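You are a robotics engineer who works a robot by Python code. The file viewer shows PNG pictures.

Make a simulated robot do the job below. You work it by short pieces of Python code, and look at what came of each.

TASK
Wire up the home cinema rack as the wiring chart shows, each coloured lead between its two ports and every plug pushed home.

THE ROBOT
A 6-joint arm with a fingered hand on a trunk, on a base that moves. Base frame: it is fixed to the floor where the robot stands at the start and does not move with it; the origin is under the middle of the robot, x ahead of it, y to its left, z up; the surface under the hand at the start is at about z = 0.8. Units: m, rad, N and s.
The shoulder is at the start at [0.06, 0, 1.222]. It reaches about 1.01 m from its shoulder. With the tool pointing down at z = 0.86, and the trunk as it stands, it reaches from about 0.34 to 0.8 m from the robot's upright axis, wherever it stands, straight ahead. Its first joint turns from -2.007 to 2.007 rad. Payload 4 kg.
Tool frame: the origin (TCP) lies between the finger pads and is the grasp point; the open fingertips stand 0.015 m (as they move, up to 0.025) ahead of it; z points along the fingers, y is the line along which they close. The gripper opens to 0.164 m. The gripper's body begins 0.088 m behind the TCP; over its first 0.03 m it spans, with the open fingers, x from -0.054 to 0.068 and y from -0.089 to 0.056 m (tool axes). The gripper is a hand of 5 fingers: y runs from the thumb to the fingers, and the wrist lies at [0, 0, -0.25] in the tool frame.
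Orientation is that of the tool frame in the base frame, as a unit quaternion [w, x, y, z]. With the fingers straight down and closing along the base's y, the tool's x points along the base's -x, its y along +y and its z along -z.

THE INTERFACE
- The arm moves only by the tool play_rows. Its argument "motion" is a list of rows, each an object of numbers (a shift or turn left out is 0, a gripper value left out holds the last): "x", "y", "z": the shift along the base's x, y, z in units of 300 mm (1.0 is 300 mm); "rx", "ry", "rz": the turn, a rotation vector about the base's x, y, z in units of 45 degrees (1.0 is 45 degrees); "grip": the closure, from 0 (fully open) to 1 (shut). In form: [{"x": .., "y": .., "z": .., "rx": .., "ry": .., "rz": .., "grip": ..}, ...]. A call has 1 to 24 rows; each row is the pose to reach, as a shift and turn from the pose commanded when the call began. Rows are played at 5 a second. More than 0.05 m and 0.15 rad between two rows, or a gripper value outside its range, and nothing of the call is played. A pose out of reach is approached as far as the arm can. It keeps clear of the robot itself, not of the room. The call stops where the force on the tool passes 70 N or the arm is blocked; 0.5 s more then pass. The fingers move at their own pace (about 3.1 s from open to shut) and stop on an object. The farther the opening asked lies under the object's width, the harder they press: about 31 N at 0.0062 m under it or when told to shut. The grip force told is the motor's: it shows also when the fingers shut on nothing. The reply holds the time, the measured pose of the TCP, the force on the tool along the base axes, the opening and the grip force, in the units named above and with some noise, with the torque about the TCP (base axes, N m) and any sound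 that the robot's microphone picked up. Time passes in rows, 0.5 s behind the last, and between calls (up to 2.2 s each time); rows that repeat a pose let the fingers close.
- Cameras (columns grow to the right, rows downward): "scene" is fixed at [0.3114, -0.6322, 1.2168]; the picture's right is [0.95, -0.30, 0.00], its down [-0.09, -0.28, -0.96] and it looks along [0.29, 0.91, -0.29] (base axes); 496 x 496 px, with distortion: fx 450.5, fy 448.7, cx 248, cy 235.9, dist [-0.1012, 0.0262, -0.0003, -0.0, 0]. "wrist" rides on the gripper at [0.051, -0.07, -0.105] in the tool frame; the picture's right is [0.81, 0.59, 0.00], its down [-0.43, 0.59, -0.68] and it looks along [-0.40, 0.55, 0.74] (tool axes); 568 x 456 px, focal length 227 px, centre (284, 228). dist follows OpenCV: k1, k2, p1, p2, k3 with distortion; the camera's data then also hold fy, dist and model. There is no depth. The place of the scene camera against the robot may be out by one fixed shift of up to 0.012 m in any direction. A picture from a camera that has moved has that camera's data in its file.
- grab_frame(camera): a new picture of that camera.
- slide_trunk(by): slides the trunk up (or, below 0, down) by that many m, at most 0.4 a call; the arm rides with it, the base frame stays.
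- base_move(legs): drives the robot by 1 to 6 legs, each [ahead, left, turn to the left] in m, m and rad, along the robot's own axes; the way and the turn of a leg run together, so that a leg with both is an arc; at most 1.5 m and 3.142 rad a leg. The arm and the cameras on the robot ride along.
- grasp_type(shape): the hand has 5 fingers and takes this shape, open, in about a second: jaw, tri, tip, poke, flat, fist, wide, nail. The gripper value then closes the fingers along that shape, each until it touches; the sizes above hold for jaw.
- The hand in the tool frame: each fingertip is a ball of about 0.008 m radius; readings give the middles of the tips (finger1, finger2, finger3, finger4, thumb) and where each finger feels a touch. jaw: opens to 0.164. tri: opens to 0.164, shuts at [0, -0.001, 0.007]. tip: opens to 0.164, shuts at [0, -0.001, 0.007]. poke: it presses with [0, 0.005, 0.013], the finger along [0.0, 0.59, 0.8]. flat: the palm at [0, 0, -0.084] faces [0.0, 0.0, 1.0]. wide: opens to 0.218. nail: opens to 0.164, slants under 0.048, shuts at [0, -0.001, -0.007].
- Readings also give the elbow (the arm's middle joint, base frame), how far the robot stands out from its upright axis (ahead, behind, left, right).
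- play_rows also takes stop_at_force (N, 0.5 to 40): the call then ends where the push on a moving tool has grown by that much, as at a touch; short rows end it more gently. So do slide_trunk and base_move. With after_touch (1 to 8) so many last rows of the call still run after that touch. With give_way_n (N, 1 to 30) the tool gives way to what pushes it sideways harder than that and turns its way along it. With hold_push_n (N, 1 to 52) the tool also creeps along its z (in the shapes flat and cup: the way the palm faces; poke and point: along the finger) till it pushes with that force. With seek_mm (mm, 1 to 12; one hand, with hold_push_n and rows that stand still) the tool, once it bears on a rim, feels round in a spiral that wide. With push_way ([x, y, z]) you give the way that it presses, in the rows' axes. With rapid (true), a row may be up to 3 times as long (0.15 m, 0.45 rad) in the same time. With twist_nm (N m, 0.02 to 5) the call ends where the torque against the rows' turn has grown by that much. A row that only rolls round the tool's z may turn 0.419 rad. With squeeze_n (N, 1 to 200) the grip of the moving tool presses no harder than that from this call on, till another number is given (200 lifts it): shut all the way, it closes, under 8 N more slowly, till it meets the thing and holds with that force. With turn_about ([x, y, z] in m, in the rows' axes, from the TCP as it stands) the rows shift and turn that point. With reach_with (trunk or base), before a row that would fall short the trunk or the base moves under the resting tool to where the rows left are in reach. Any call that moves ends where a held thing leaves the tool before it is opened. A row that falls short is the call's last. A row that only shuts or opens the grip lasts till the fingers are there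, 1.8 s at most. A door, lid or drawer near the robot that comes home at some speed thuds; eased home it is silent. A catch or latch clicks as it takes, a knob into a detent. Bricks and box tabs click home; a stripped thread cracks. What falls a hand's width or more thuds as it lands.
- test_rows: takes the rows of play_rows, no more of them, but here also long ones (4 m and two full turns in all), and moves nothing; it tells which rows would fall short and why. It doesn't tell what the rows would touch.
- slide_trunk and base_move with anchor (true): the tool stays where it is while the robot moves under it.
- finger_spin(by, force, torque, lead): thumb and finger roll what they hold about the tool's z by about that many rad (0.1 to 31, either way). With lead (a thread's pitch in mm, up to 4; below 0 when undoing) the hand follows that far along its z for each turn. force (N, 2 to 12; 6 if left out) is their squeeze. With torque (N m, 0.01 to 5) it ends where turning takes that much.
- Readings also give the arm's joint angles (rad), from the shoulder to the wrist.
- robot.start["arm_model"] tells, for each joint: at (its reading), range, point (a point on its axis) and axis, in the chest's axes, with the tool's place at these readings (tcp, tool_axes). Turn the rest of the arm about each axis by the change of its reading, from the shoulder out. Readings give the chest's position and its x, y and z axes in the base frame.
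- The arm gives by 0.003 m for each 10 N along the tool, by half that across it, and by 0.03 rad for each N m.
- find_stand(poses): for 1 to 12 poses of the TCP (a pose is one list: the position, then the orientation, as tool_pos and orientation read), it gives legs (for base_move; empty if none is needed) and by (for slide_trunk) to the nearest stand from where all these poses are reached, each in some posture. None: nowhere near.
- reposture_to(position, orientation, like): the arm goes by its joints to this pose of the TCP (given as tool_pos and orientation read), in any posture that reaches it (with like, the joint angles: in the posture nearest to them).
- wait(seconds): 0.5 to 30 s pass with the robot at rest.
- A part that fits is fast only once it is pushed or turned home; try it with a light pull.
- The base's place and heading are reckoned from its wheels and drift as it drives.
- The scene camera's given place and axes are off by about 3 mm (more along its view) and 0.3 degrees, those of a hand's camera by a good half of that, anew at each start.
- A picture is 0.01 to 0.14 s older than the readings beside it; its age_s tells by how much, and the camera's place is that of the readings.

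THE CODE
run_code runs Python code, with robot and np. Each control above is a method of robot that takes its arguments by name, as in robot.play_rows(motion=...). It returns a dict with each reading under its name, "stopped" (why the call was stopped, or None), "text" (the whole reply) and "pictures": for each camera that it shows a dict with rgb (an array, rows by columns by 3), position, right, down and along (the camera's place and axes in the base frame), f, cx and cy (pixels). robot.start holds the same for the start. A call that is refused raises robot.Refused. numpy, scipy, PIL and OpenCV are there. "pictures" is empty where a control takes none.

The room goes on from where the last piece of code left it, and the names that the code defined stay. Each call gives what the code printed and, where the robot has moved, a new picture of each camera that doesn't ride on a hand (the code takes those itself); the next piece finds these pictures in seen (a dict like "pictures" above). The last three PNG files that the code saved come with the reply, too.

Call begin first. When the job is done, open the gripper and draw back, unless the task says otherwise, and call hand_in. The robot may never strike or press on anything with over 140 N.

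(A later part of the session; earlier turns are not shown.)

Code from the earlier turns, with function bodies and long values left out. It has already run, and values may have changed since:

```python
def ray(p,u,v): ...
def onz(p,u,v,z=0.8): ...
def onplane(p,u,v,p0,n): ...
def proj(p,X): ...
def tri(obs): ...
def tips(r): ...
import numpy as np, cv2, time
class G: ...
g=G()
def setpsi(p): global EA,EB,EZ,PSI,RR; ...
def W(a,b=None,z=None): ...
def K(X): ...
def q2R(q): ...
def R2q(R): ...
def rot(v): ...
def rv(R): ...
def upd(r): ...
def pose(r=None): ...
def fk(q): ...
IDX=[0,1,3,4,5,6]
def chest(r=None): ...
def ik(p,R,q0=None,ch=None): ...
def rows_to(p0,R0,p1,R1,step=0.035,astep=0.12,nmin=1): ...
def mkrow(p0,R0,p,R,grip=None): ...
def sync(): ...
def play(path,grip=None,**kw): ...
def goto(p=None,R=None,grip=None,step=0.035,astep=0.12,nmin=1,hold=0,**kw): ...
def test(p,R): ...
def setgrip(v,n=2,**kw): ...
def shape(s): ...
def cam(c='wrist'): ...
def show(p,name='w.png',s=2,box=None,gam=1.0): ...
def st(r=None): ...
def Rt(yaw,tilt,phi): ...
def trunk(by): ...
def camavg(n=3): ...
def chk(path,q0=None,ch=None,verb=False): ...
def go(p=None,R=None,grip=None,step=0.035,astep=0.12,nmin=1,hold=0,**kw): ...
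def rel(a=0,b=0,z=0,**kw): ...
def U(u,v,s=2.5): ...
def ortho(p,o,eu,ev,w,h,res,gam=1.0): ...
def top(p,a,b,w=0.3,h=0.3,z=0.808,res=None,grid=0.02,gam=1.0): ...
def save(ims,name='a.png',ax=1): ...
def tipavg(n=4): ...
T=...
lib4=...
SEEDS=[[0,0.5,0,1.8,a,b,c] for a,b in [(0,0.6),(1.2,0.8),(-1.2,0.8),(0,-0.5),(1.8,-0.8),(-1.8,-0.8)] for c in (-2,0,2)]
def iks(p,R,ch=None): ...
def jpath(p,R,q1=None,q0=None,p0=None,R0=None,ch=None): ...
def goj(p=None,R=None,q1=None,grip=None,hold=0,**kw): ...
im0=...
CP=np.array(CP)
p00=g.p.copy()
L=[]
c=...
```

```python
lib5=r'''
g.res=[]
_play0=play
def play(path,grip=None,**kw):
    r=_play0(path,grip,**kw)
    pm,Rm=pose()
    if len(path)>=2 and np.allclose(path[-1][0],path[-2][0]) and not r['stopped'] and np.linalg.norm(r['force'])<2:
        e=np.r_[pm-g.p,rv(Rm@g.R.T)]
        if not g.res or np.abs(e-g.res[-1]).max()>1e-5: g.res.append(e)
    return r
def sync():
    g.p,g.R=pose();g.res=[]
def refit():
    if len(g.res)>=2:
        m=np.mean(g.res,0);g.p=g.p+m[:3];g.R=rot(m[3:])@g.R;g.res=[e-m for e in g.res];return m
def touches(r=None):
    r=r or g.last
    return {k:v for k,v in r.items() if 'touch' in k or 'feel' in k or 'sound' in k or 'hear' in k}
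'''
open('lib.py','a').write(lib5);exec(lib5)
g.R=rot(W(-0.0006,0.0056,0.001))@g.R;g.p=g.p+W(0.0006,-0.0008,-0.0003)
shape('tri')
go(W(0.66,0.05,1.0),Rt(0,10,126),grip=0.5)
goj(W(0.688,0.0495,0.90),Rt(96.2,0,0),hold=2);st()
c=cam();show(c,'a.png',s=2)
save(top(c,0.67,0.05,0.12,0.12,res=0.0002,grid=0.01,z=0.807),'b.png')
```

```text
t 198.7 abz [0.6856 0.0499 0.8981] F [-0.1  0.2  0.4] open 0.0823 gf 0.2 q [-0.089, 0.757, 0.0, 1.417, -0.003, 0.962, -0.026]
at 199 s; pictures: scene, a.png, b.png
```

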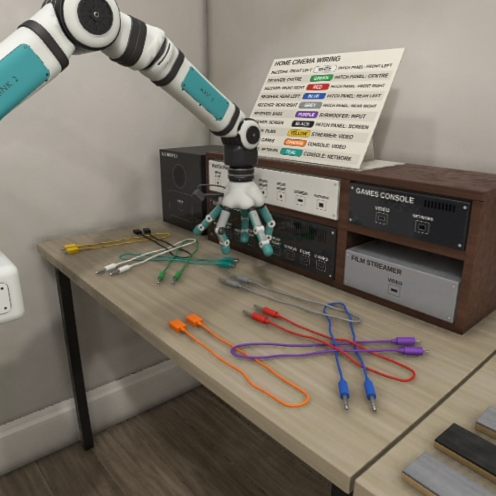

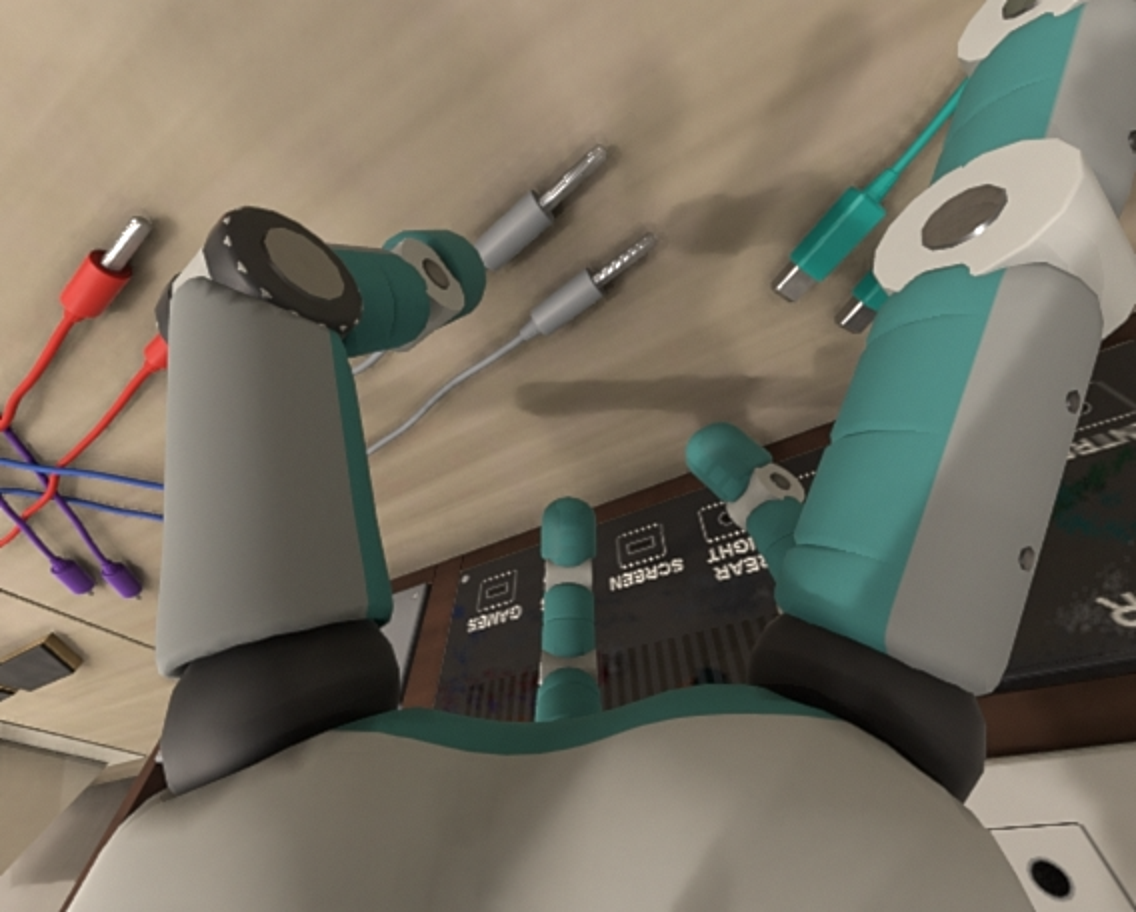

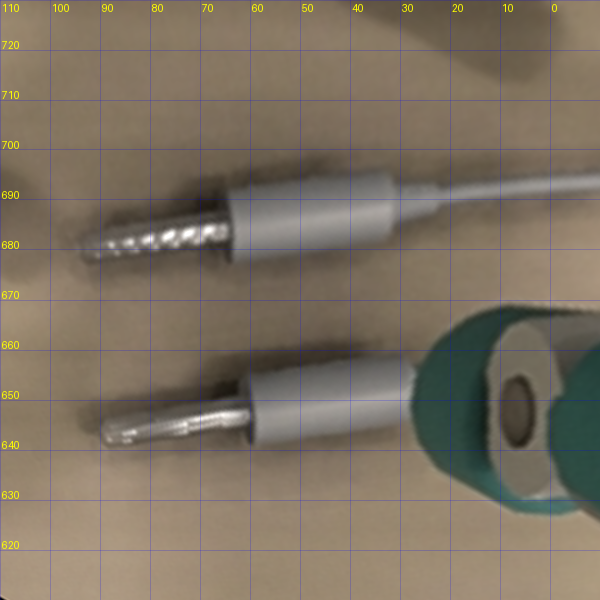

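```python
go(W(0.6865,0.0475,0.835),grip=0.84,hold=3);st()
c=cam();show(c,'a.png',s=4,box=(184,100,400,300))
r=go(W(0.6865,0.0475,0.808),step=0.002,stop_at_force=3);print(r['text'])
```

```text
t 200.1 abz [0.6867 0.0451 0.8341] F [ 0.3 -0.3 -0. ] open 0.0292 gf 8.1 q [-0.084, 0.862, 0.0, 1.417, -0.003, 0.857, -0.033]
STOP: stopped in row 13: the force on the tool changed by as much as was asked; the commanded pose now lies on the row's line, as far along as the tool got
time: 203.1
tool_pos: [0.6093, 0.3191, 0.8161]
orientation: [0.003, 0.5, 0.866, 0.0]
force: [1.3, 0.0, 0.8]
moment: [0.0, -0.04, 0.02]
opening: 0.0266
grip_force: 0.1
shape: tri
fingertips: [[0.1136, -0.0364, -0.011], [0.0137, 0.0175, 0.0055], [-0.0126, 0.0173, 0.0065], [-0.1131, -0.0363, -0.0112], [0.0002, -0.0208, 0.0067]]
touch: [-, -, [-0.0101, 0.0157, 0.0162], -, -]
joint angles: [-0.084, 0.895, 0.0, 1.414, -0.005, 0.829, -0.031]
elbow: [0.3192, 0.1652, 1.3119]
joints allow a turn about the tool's z of: [2.967, -2.967]
trunk travel left (down, up): [-0.648, 0.342]
robot x, y, heading: [0.0018, -0.0013, 0.402]
stands out: [0.746, 0.333, 0.308, 0.314]
chest position: [0.0015, 0.0025, 1.1201]
chest axes: [[0.9189, 0.3945, -0.0021], [-0.3945, 0.9189, -0.0011], [0.0015, 0.0018, 1.0]]
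stopped in row 13: the force on the tool changed by as much as was asked; the commanded pose now lies on the row's line, as far along as the tool got
at 203 s; pictures: scene, a.png
```

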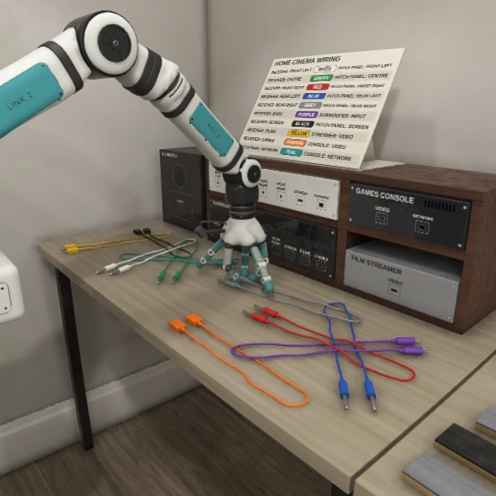

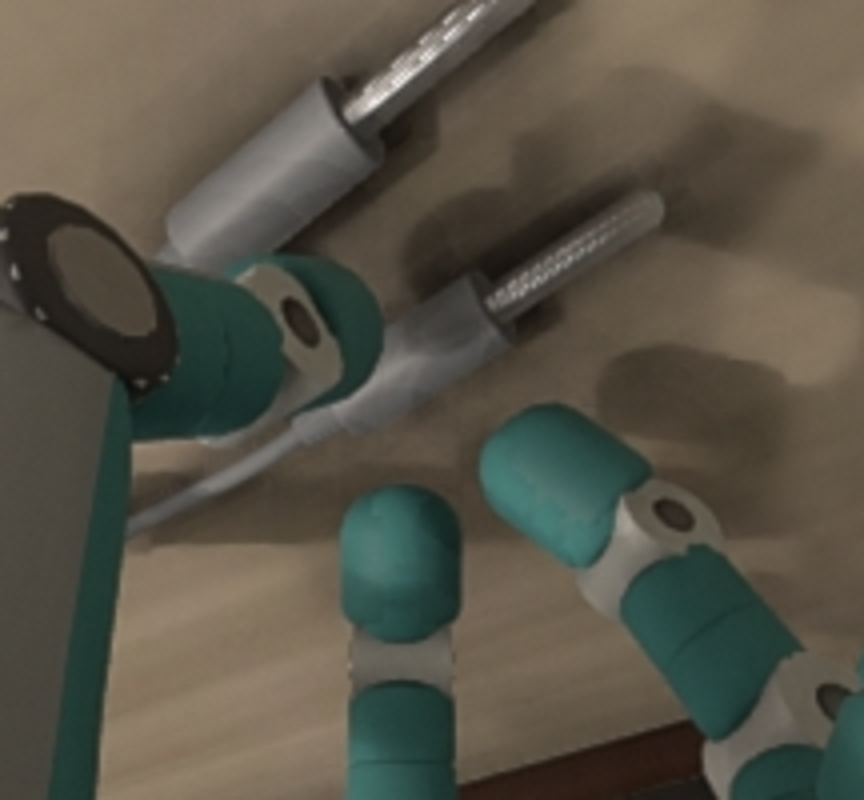

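```python
rel(z=0.0007)
r=setgrip(1.0,3,squeeze_n=12);print(r['opening'],r['grip_force'],r['touch'],tips(r))
r=rel(z=0.05,step=0.01,hold=4);st();print(r['touch'])
c=cam();show(c,'a.png',s=2)
show(cam('scene'),'b.png',s=5,box=(170,200,420,400))
```

```text
0.0125 11.9 [None, [0.007, 0.0064, 0.0073], [-0.0065, 0.0061, 0.0072], None, [-0.0003, -0.0078, 0.0075]] [[ 0.0954 -0.0315  0.0021]
 [ 0.0073  0.0108  0.0061]
 [-0.0071  0.0108  0.0061]
 [-0.0959 -0.0318  0.0017]
 [-0.0003 -0.0133  0.0064]]
t 207.9 abz [0.6867 0.0465 0.8661] F [-0.1 -0.1 -0.2] open 0.0124 gf 11.1 q [-0.086, 0.81, 0.0, 1.421, -0.003, 0.906, -0.031]
[None, [0.0079, 0.0046, 0.0071], [-0.0064, 0.0049, 0.0083], None, [0.0003, -0.0082, 0.0081]]
at 208 s; pictures: scene, a.png, b.png
```

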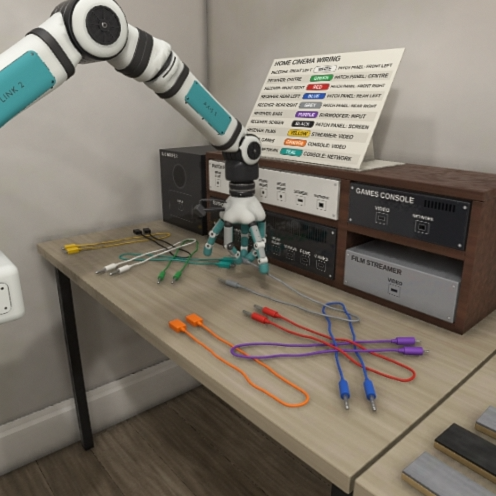

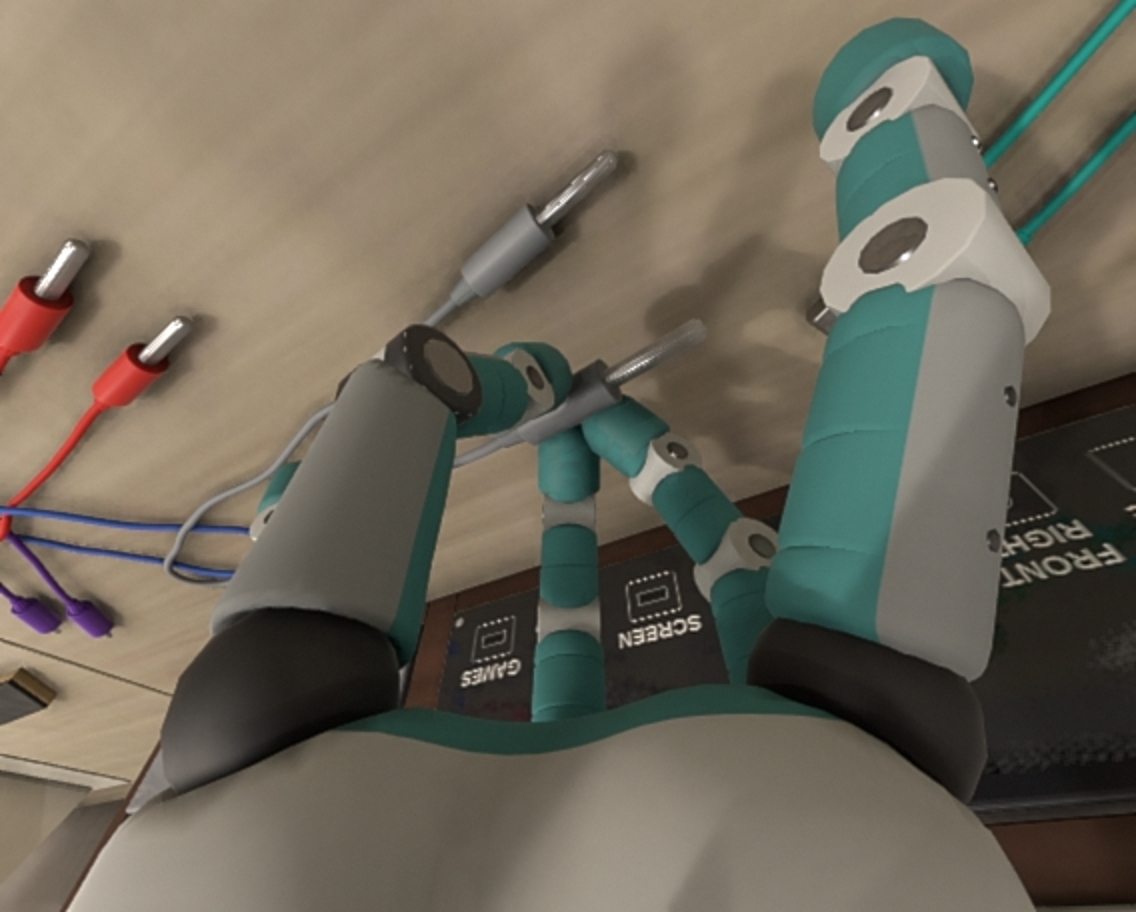

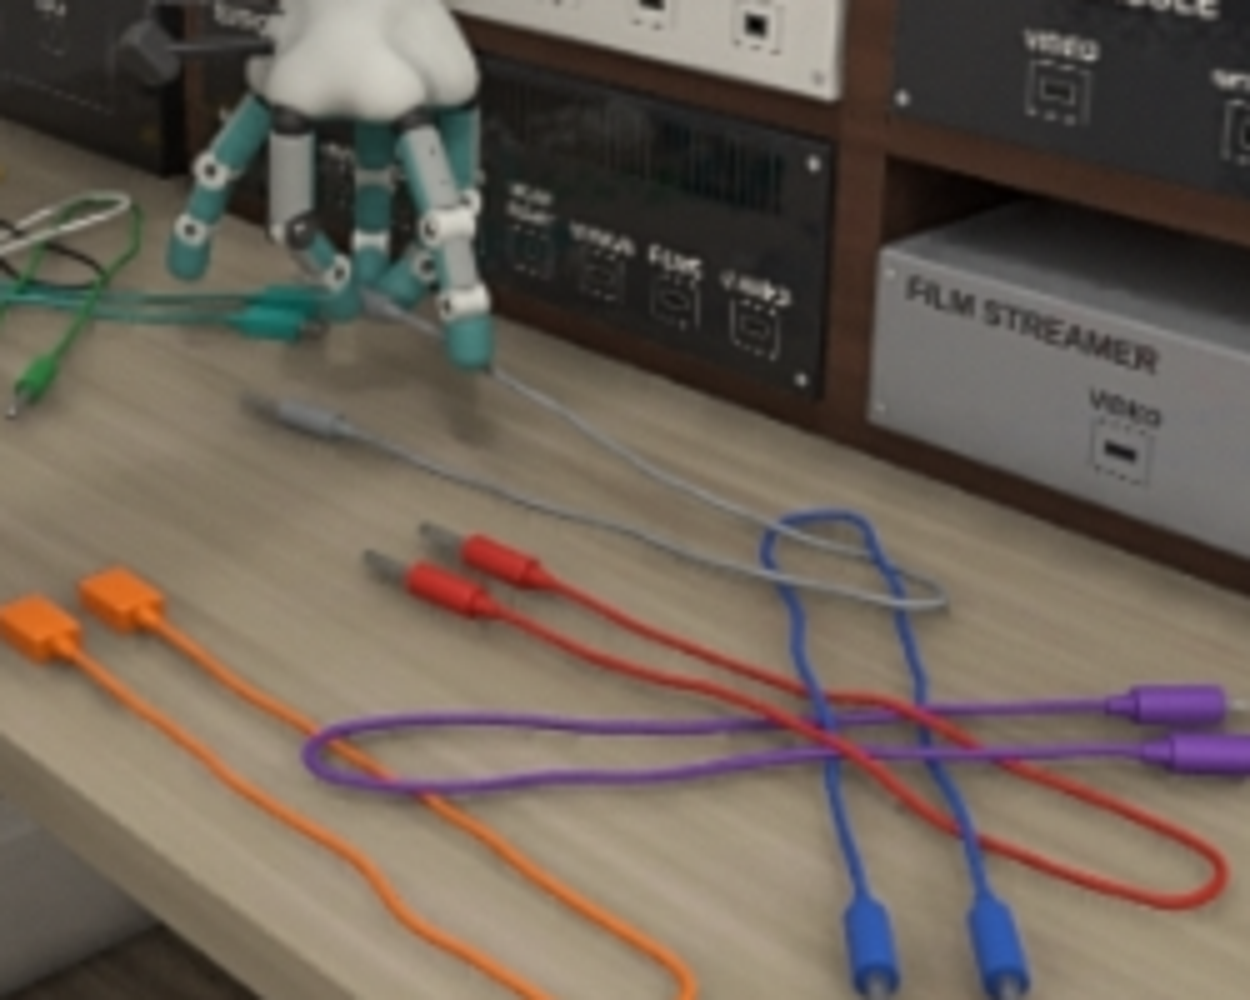

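```python
goj(W(0.57,0.06,0.866),Rt(0,0,0),hold=2);st()
show(cam('scene'),'b.png',s=5,box=(150,200,400,400))
go(W(0.57,0.06,0.822),hold=1)
r=go(W(0.57,0.06,0.812),step=0.001,stop_at_force=2);st();print(r['touch'])
setgrip(0.8,3);rel(z=0.08,grip=0.6,hold=2)
c=cam();save([cv2.resize(c['rgb'],None,fx=1.5,fy=1.5),top(c,0.58,0.06,0.12,0.12,res=0.0002,grid=0.01,z=0.807)],'a.png')
```

```text
t 211.3 abz [0.5695 0.0613 0.8663] F [ 0.1 -0.5 -0.3] open 0.0124 gf 12.1 q [-0.129, 0.553, 0.0, 1.881, -0.007, 0.707, 1.698]
STOP: stopped in row 7: the force on the tool changed by as much as was asked; the commanded pose now lies on the row's line, as far along as the tool got
t 214.3 abz [0.5695 0.0596 0.8185] F [ 0.9  0.3 -0.3] open 0.0118 gf 12.5 q [-0.129, 0.654, 0.0, 1.869, -0.007, 0.618, 1.696]
[None, [0.0071, 0.0051, 0.0084], [-0.0073, 0.0054, 0.0077], None, [0.0002, -0.0092, 0.0079]]
at 218 s; pictures: scene, b.png, a.png
```

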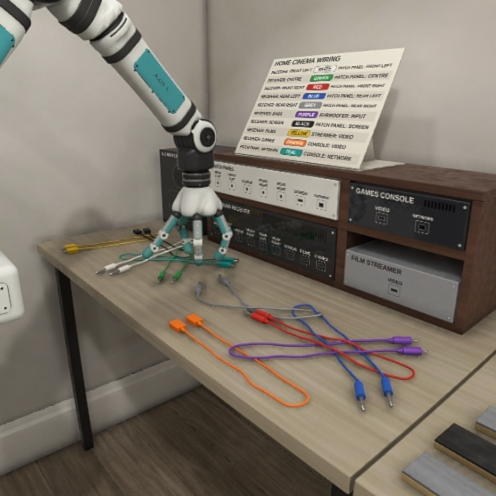

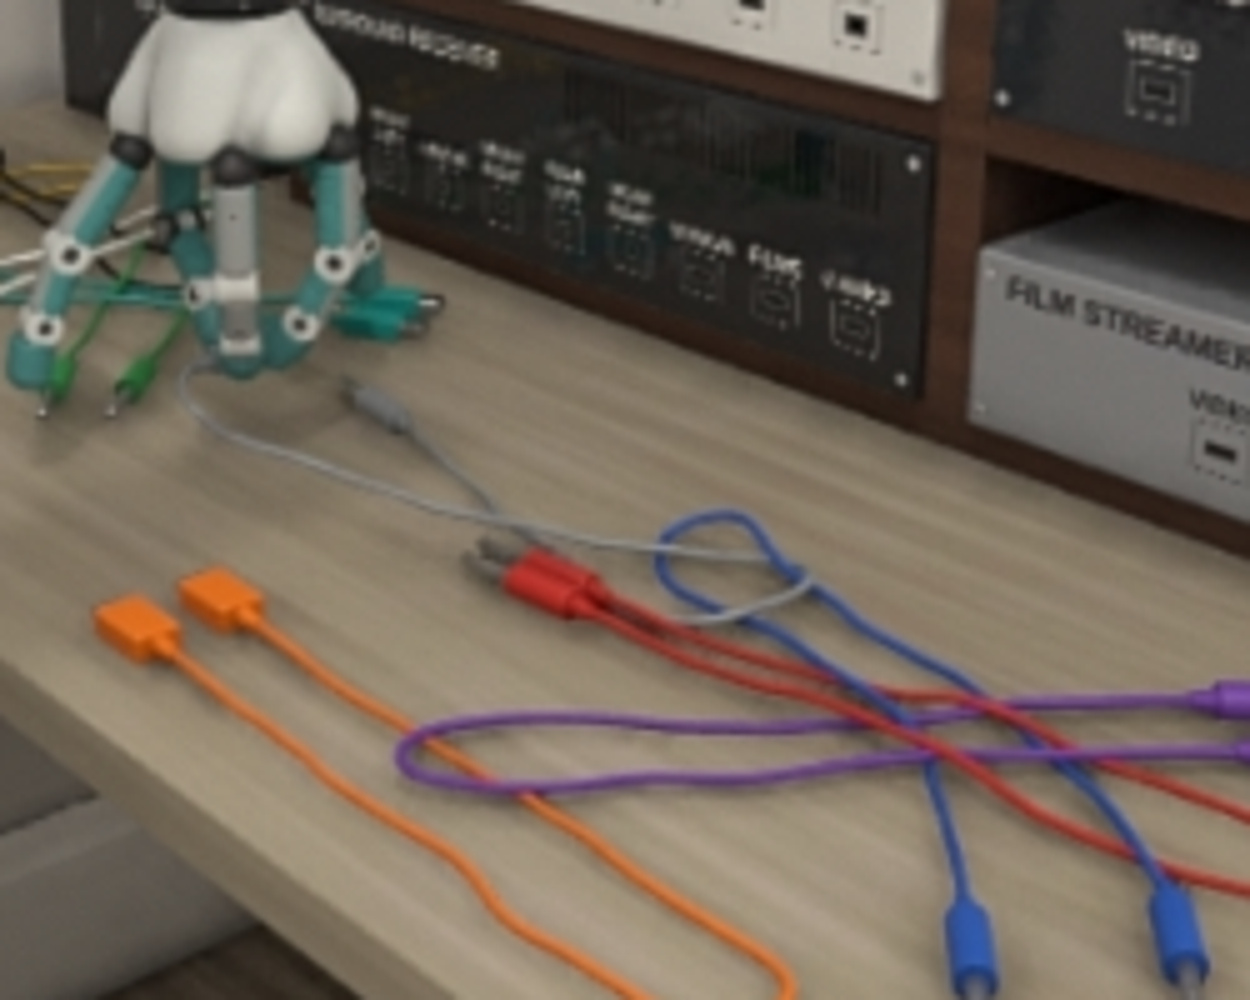

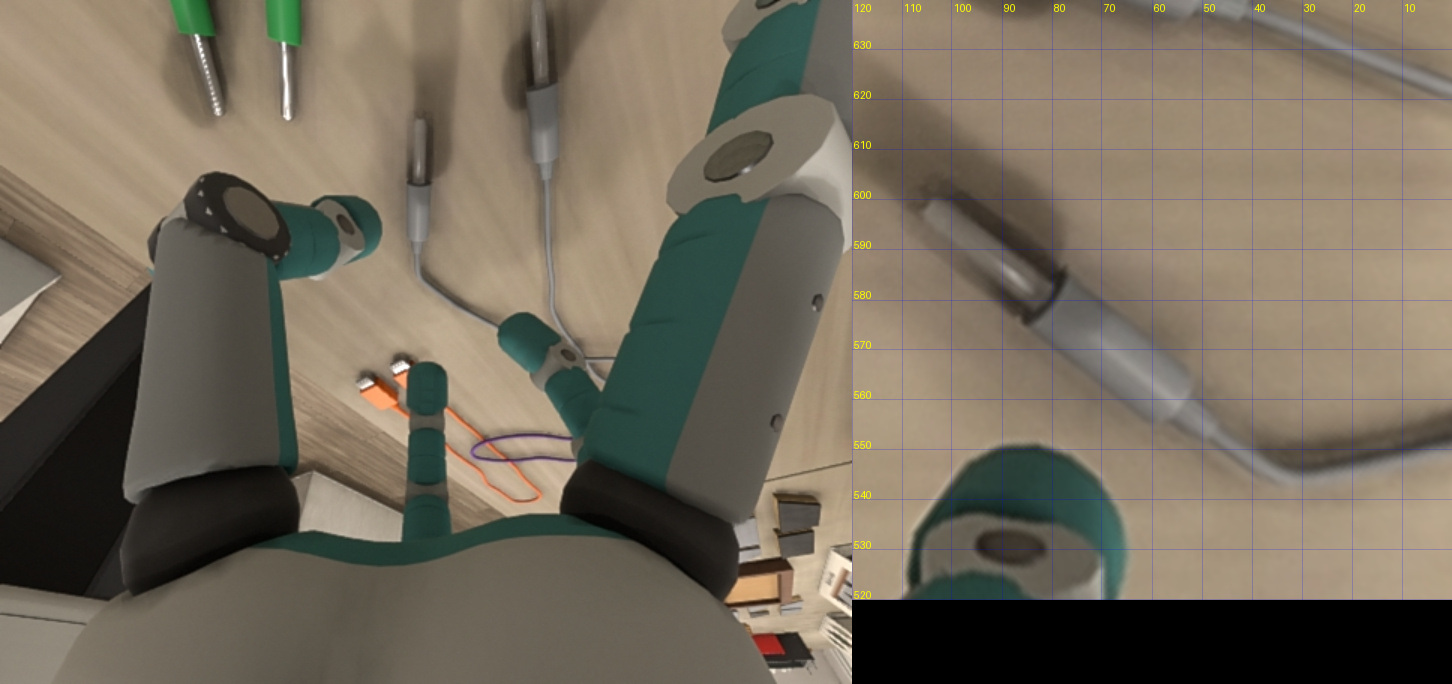

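```python
lib6=r'''
def R2g(R): return float(np.clip(1-(R-0.008)/0.082,0,1))
def pinchvec(R,phi):
    f=np.radians(phi+180);return np.array([R*0.809*np.cos(f),R*0.809*np.sin(f),0.007])
def epose(P,yaw,tilt,phi,R):
    Rm=Rt(yaw,tilt,phi);return P-Rm@pinchvec(R,phi),Rm
def hd(yaw): return W(np.cos(np.radians(yaw)),np.sin(np.radians(yaw)),0)
def scz(X,w=100,h=80,s=6,c=None):
    c=c or cam('scene');u,v=proj(c,X).astype(int)
    im=c['rgb'][max(0,v-h//2):v+h//2,max(0,u-w//2):u+w//2]
    return cv2.resize(im,None,fx=s,fy=s,interpolation=cv2.INTER_CUBIC)
def wz(c=None,box=(184,90,384,270),s=4,gam=1):
    c=c or cam();im=c['rgb'][box[1]:box[3],box[0]:box[2]]
    if gam!=1: im=(255*(im/255.)**gam).astype(np.uint8)
    return cv2.resize(im,None,fx=s,fy=s,interpolation=cv2.INTER_CUBIC)
'''
open('lib.py','a').write(lib6);exec(lib6)
rel(z=0.03);shape('jaw');setgrip(R2g(0.04))
yaw=52.8;rear=W(0.560,0.0545,0.807);P=rear+0.007*hd(yaw)
p1,R1=epose(P+[0,0,0.05],yaw,55,54,0.031)
print([q.round(2) for q in iks(p1,R1)])
goj(p1+[0,0,0.03],R1);go(p1,R1,hold=2);st()
c=cam();save([cv2.resize(c['rgb'],None,fx=1.5,fy=1.5),top(c,0.58,0.07,0.12,0.12,res=0.0002,grid=0.01,z=0.807)],'a.png')
```

```text
[array([ 0.23,  0.58,  0.  ,  2.23,  1.72,  0.87, -2.1 ]), array([ 0.23,  0.58,  0.  ,  2.23, -1.42, -0.87,  1.04])]
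t 227.2 abz [0.5692 0.0685 0.881 ] F [ 0.4 -0.  -0.1] open 0.0634 gf 0.0 q [0.234, 0.581, 0.0, 2.224, 1.719, 0.867, -2.103]
at 227 s; pictures: scene, a.png
```

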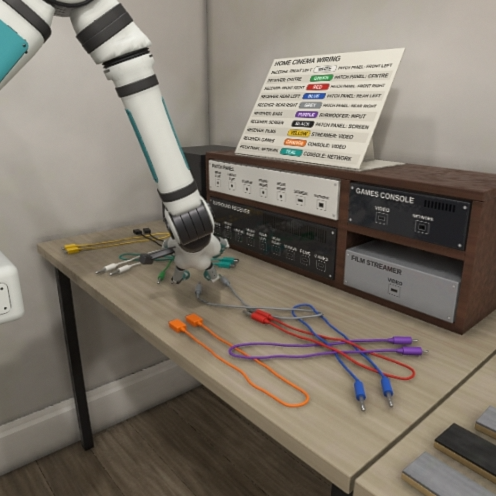

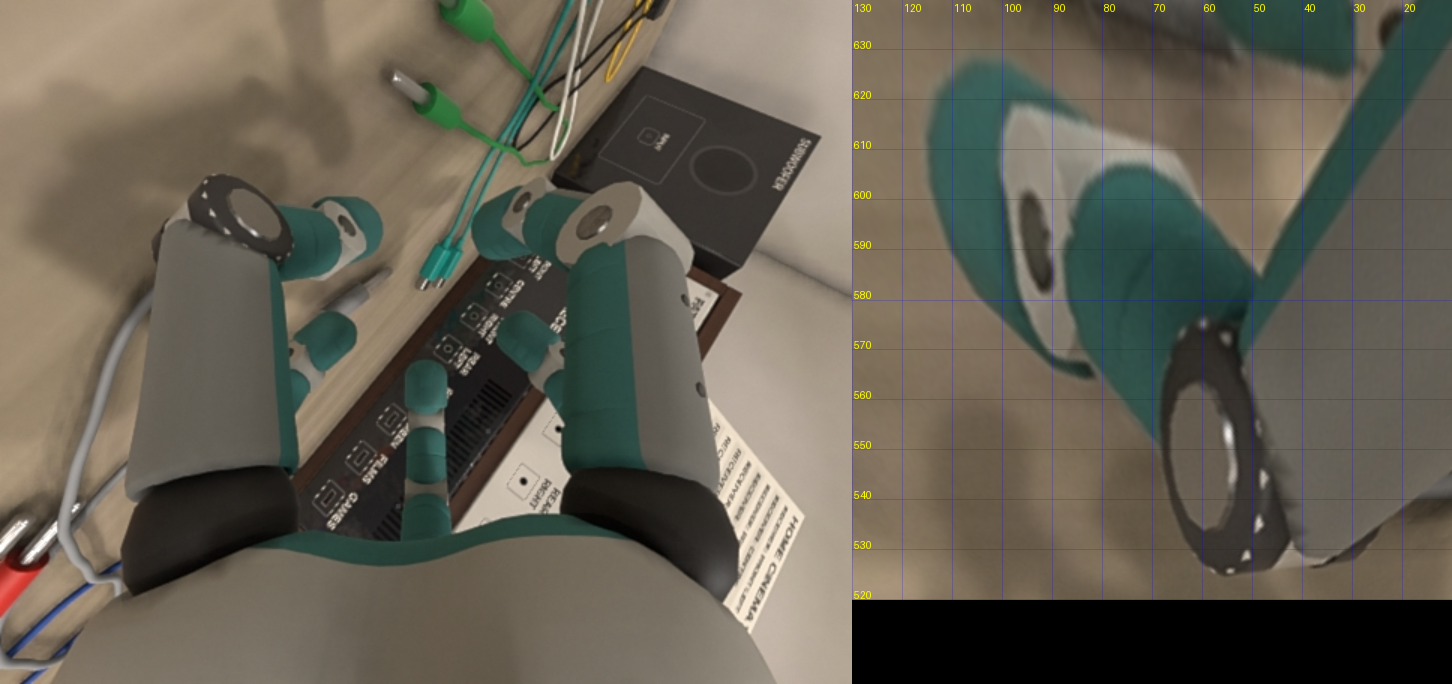

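```python
Rr=0.033
p1,R1=epose(P+[0,0,0.018],yaw,55,54,Rr)
go(p1,R1,grip=R2g(Rr),hold=2,squeeze_n=200);st();print(g.last['touch'])
w1=wz()
r=rel(z=-0.022,step=0.0015,stop_at_force=2);st();print(r['touch'],tips(r))
T=tips(r);print('tips abz',K(g.p+T@g.R.T))
save([w1,wz()],'a.png');save(scz(g.p,120,100),'b.png')
```

```text
t 228.3 abz [0.571  0.0691 0.8523] F [ 0.1 -0.3 -0.5] open 0.0486 gf 0.0 q [0.23, 0.668, 0.0, 2.194, 1.768, 0.876, -2.176]
Traceback (most recent call last):
  File "code24", line 4, in <module>
    go(p1,R1,grip=R2g(Rr),hold=2,squeeze_n=200);st();print(g.last['touch'])
                                                           ~~~~~~^^^^^^^^^
KeyError: 'touch'
at 228 s; pictures: scene
```

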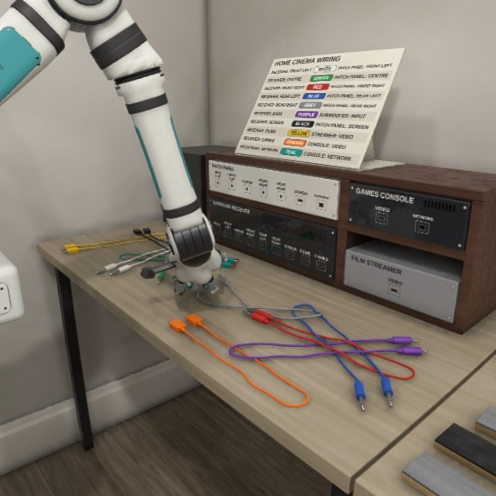

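```python
lib7=r'''
def st(r=None):
    r=r or g.last;p,R=pose(r)
    print('t',r['time'],'abz',K(p),'F',K(r.get('mean force',r['force'])).round(1),'open',r['opening'],'gf',r['grip_force'],'q',np.array(r['joint angles'])[IDX].round(2))
    if r.get('touch'): print('  touch',r['touch'])
    for k in r:
        if 'sound' in k or 'hear' in k or 'micro' in k: print('  SOUND',r[k])
'''
open('lib.py','a').write(lib7);exec(lib7)
w1=wz()
r=rel(z=-0.022,step=0.0015,stop_at_force=2);st();print(tips(r))
T=tips(r);print('tips abz',K(g.p+T@g.R.T))
save([w1,wz()],'a.png');save(scz(g.p,120,100),'b.png')
```

```text
STOP: stopped in row 12: the force on the tool changed by as much as was asked; the commanded pose now lies on the row's line, as far along as the tool got
t 231.1 abz [0.5697 0.067  0.8361] F [-0.5  0.2  0.5] open 0.0487 gf 0.1 q [ 0.23  0.71  2.18  1.79  0.88 -2.22]
  touch [None, None, None, [-0.0507, -0.0202, -0.0025], None]
[[ 0.0307 -0.0099  0.0073]
 [ 0.0191  0.0271  0.0072]
 [-0.0191  0.027   0.0054]
 [-0.0304 -0.0092  0.007 ]
 [ 0.0008 -0.0322  0.0067]]
tips abz [[0.5522 0.0948 0.8402]
 [0.585  0.0866 0.8591]
 [0.601  0.0566 0.8417]
 [0.5797 0.0485 0.8113]
 [0.5485 0.0714 0.8113]]
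at 231 s; pictures: scene, a.png, b.png
```

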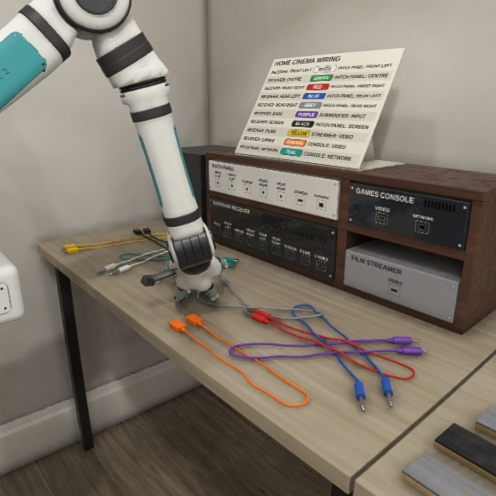

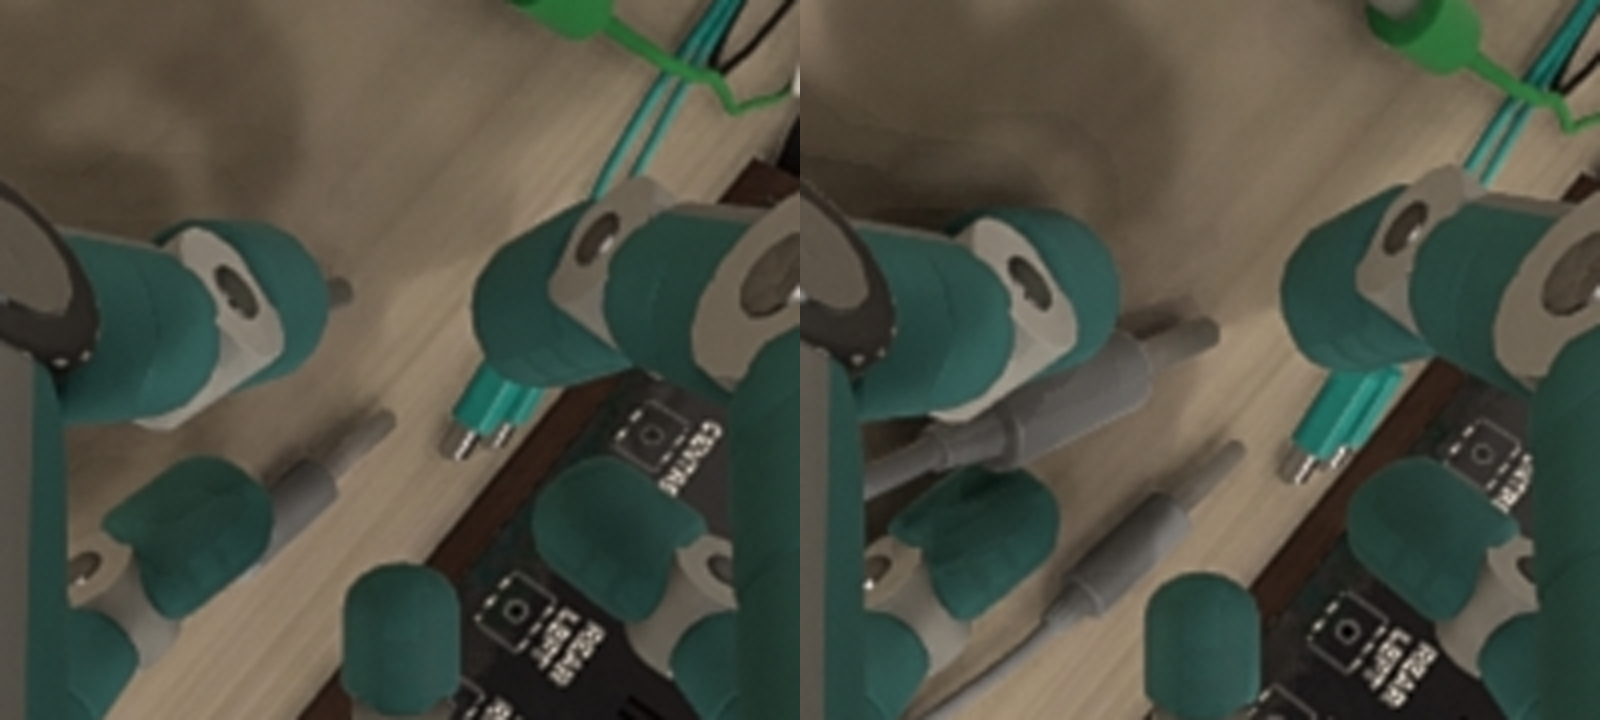

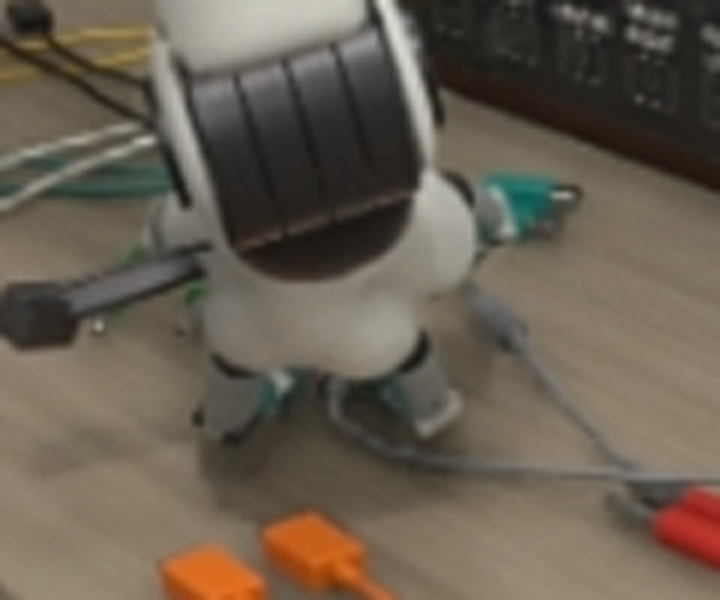

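```python
P0=g.p+g.R@pinchvec(0.0325,54)+[0,0,0.0005];print(K(P0))
def ramp(P0,Ra,Rb,phi,n=6,**kw):
    rows=[]
    for t in np.arange(1,n+1)/n:
        Rx=Ra+(Rb-Ra)*t;p=P0-g.R@pinchvec(Rx,phi);rows.append(mkrow(g.p,g.R,p,g.R,R2g(Rx)))
    r=upd(robot.play_rows(motion=rows+[rows[-1]],**kw));g.p=p
    if r['stopped']:print(r['stopped']);sync()
    return r
r=ramp(P0,0.0325,0.0235,54,n=3);st();T=tips(r);print(np.hypot(T[:,0],T[:,1]),K(g.p+T@g.R.T)[3:])
w1=wz()
r=setgrip(1.0,3,squeeze_n=20);st();T=tips(r);print(T,np.hypot(T[:,0],T[:,1]),K(g.p+T@g.R.T)[3:])
save([w1,wz()],'a.png');save(scz(g.p,120,100),'b.png')
```

```text
[0.564  0.0595 0.8111]
t 232.4 abz [0.5677 0.065  0.8313] F [-0.1  0.4 -0.3] open 0.0318 gf 0.1 q [ 0.24  0.72  2.18  1.79  0.89 -2.23]
[0.0079 0.0088 0.0088 0.0069 0.012 ] [[0.5652 0.0571 0.8273]
 [0.5584 0.0635 0.8224]]
t 233.5 abz [0.5669 0.0637 0.8309] F [-0.1 -0.2  1.2] open 0.0076 gf 0.0 q [ 0.24  0.72  2.18  1.79  0.89 -2.23]
  touch [None, None, None, [-0.0088, -0.0017, 0.0124], [-0.004, -0.0152, 0.0138]]
[[ 0.0099 -0.0039  0.0079]
 [ 0.0072  0.0095  0.0076]
 [-0.005   0.011   0.0075]
 [-0.0095 -0.0013  0.0091]
 [-0.0003 -0.0154  0.0068]] [0.0106 0.0119 0.0121 0.0096 0.0154] [[0.5749 0.0624 0.82  ]
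 [0.5591 0.0676 0.8164]]
at 234 s; pictures: scene, a.png, b.png
```

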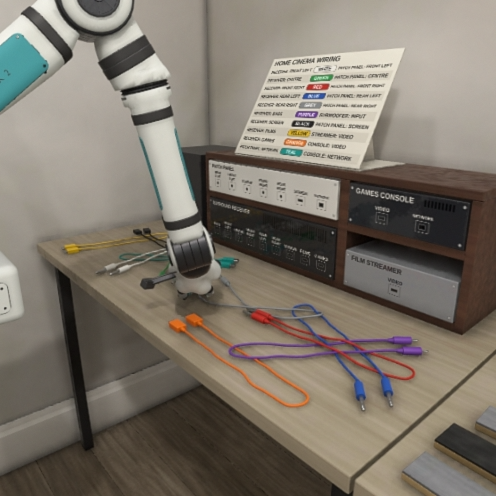

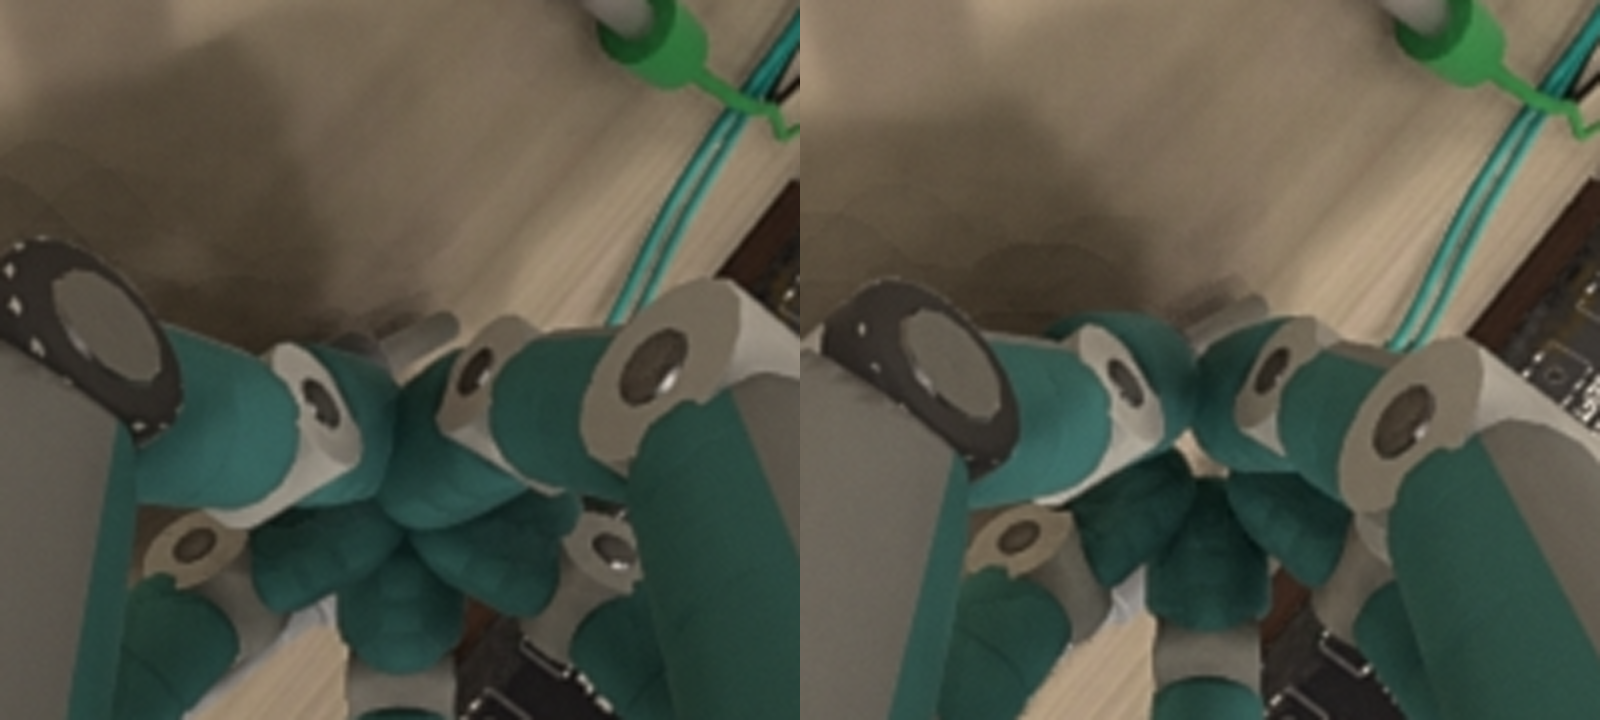

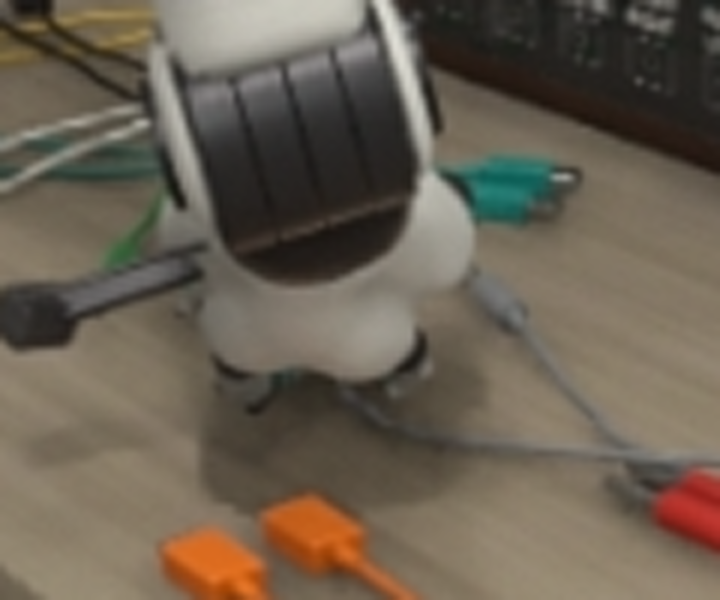

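```python
for i in range(3):
    r=upd(robot.wait(seconds=0.5));T=tips(r);print(r['opening'],r['grip_force'],np.hypot(T[:,0],T[:,1]),T[:,2],r.get('touch'),r['force'])
r=rel(z=0.015,step=0.005,hold=2);st();T=tips(r);print(np.hypot(T[:,0],T[:,1]),T[:,2])
w1=wz()
save([w1],'a.png');save(scz(g.p,120,100),'b.png')
```

```text
0.0045 14.9 [0.0082 0.0081 0.0103 0.0039 0.0134] [0.0088 0.0083 0.0096 0.0088 0.0053] None [0.0, -0.6, -0.3]
0.0 0.0 [0.0099 0.0103 0.0124 0.0048 0.0133] [0.012  0.0122 0.0122 0.0092 0.0083] None [-0.5, -0.1, 1.5]
0.0 9.3 [0.0077 0.009  0.011  0.0031 0.0114] [0.0109 0.0112 0.0114 0.0088 0.0081] None [0.6, -0.7, 0.0]
t 236.5 abz [0.5671 0.0647 0.8453] F [-0.4 -0.2  0.1] open 0.0 gf 20.1 q [ 0.24  0.68  2.2   1.77  0.88 -2.2 ]
[0.0081 0.008  0.0078 0.0036 0.0114] [0.011  0.0112 0.0112 0.0099 0.0081]
at 237 s; pictures: scene, a.png, b.png
```

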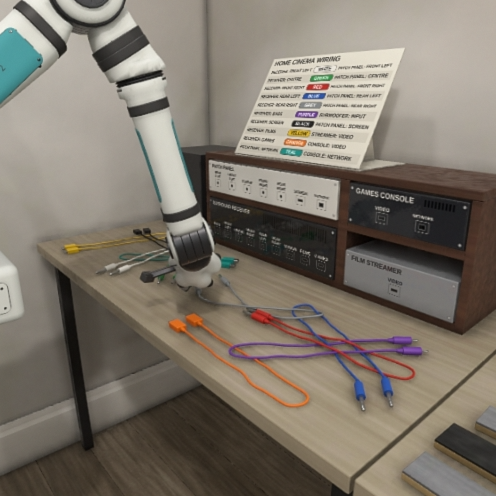

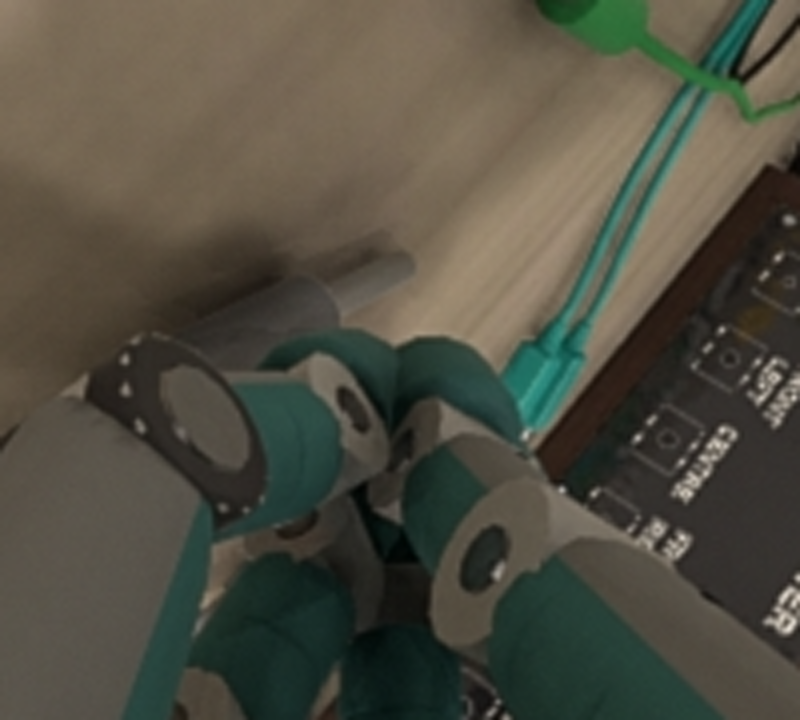

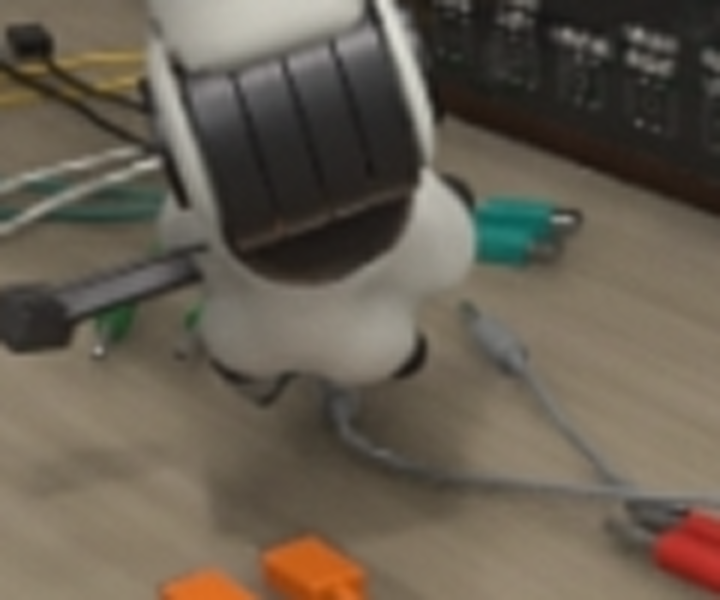

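```python
rel(z=0.05,grip=0.5,squeeze_n=200)
def look(a,b,z=0.90,phi=None,yaw=0,gr=0.3):
    # nearly upright tool, camera on the side given by phi
    goj(W(a,b,z),Rt(yaw,0,0 if phi is None else phi),grip=gr,hold=3)
    return cam()
c=look(0.575,0.07,yaw=60)
save([cv2.resize(c['rgb'],None,fx=1.5,fy=1.5),top(c,0.58,0.07,0.12,0.12,res=0.0002,grid=0.01,z=0.807)],'a.png');st()
```

```text
t 240.9 abz [0.5756 0.0725 0.9003] F [-0.3 -0.2 -0.1] open 0.1135 gf 0.1 q [-0.15  0.5   1.86  0.    0.77  0.66]
at 241 s; pictures: scene, a.png
```

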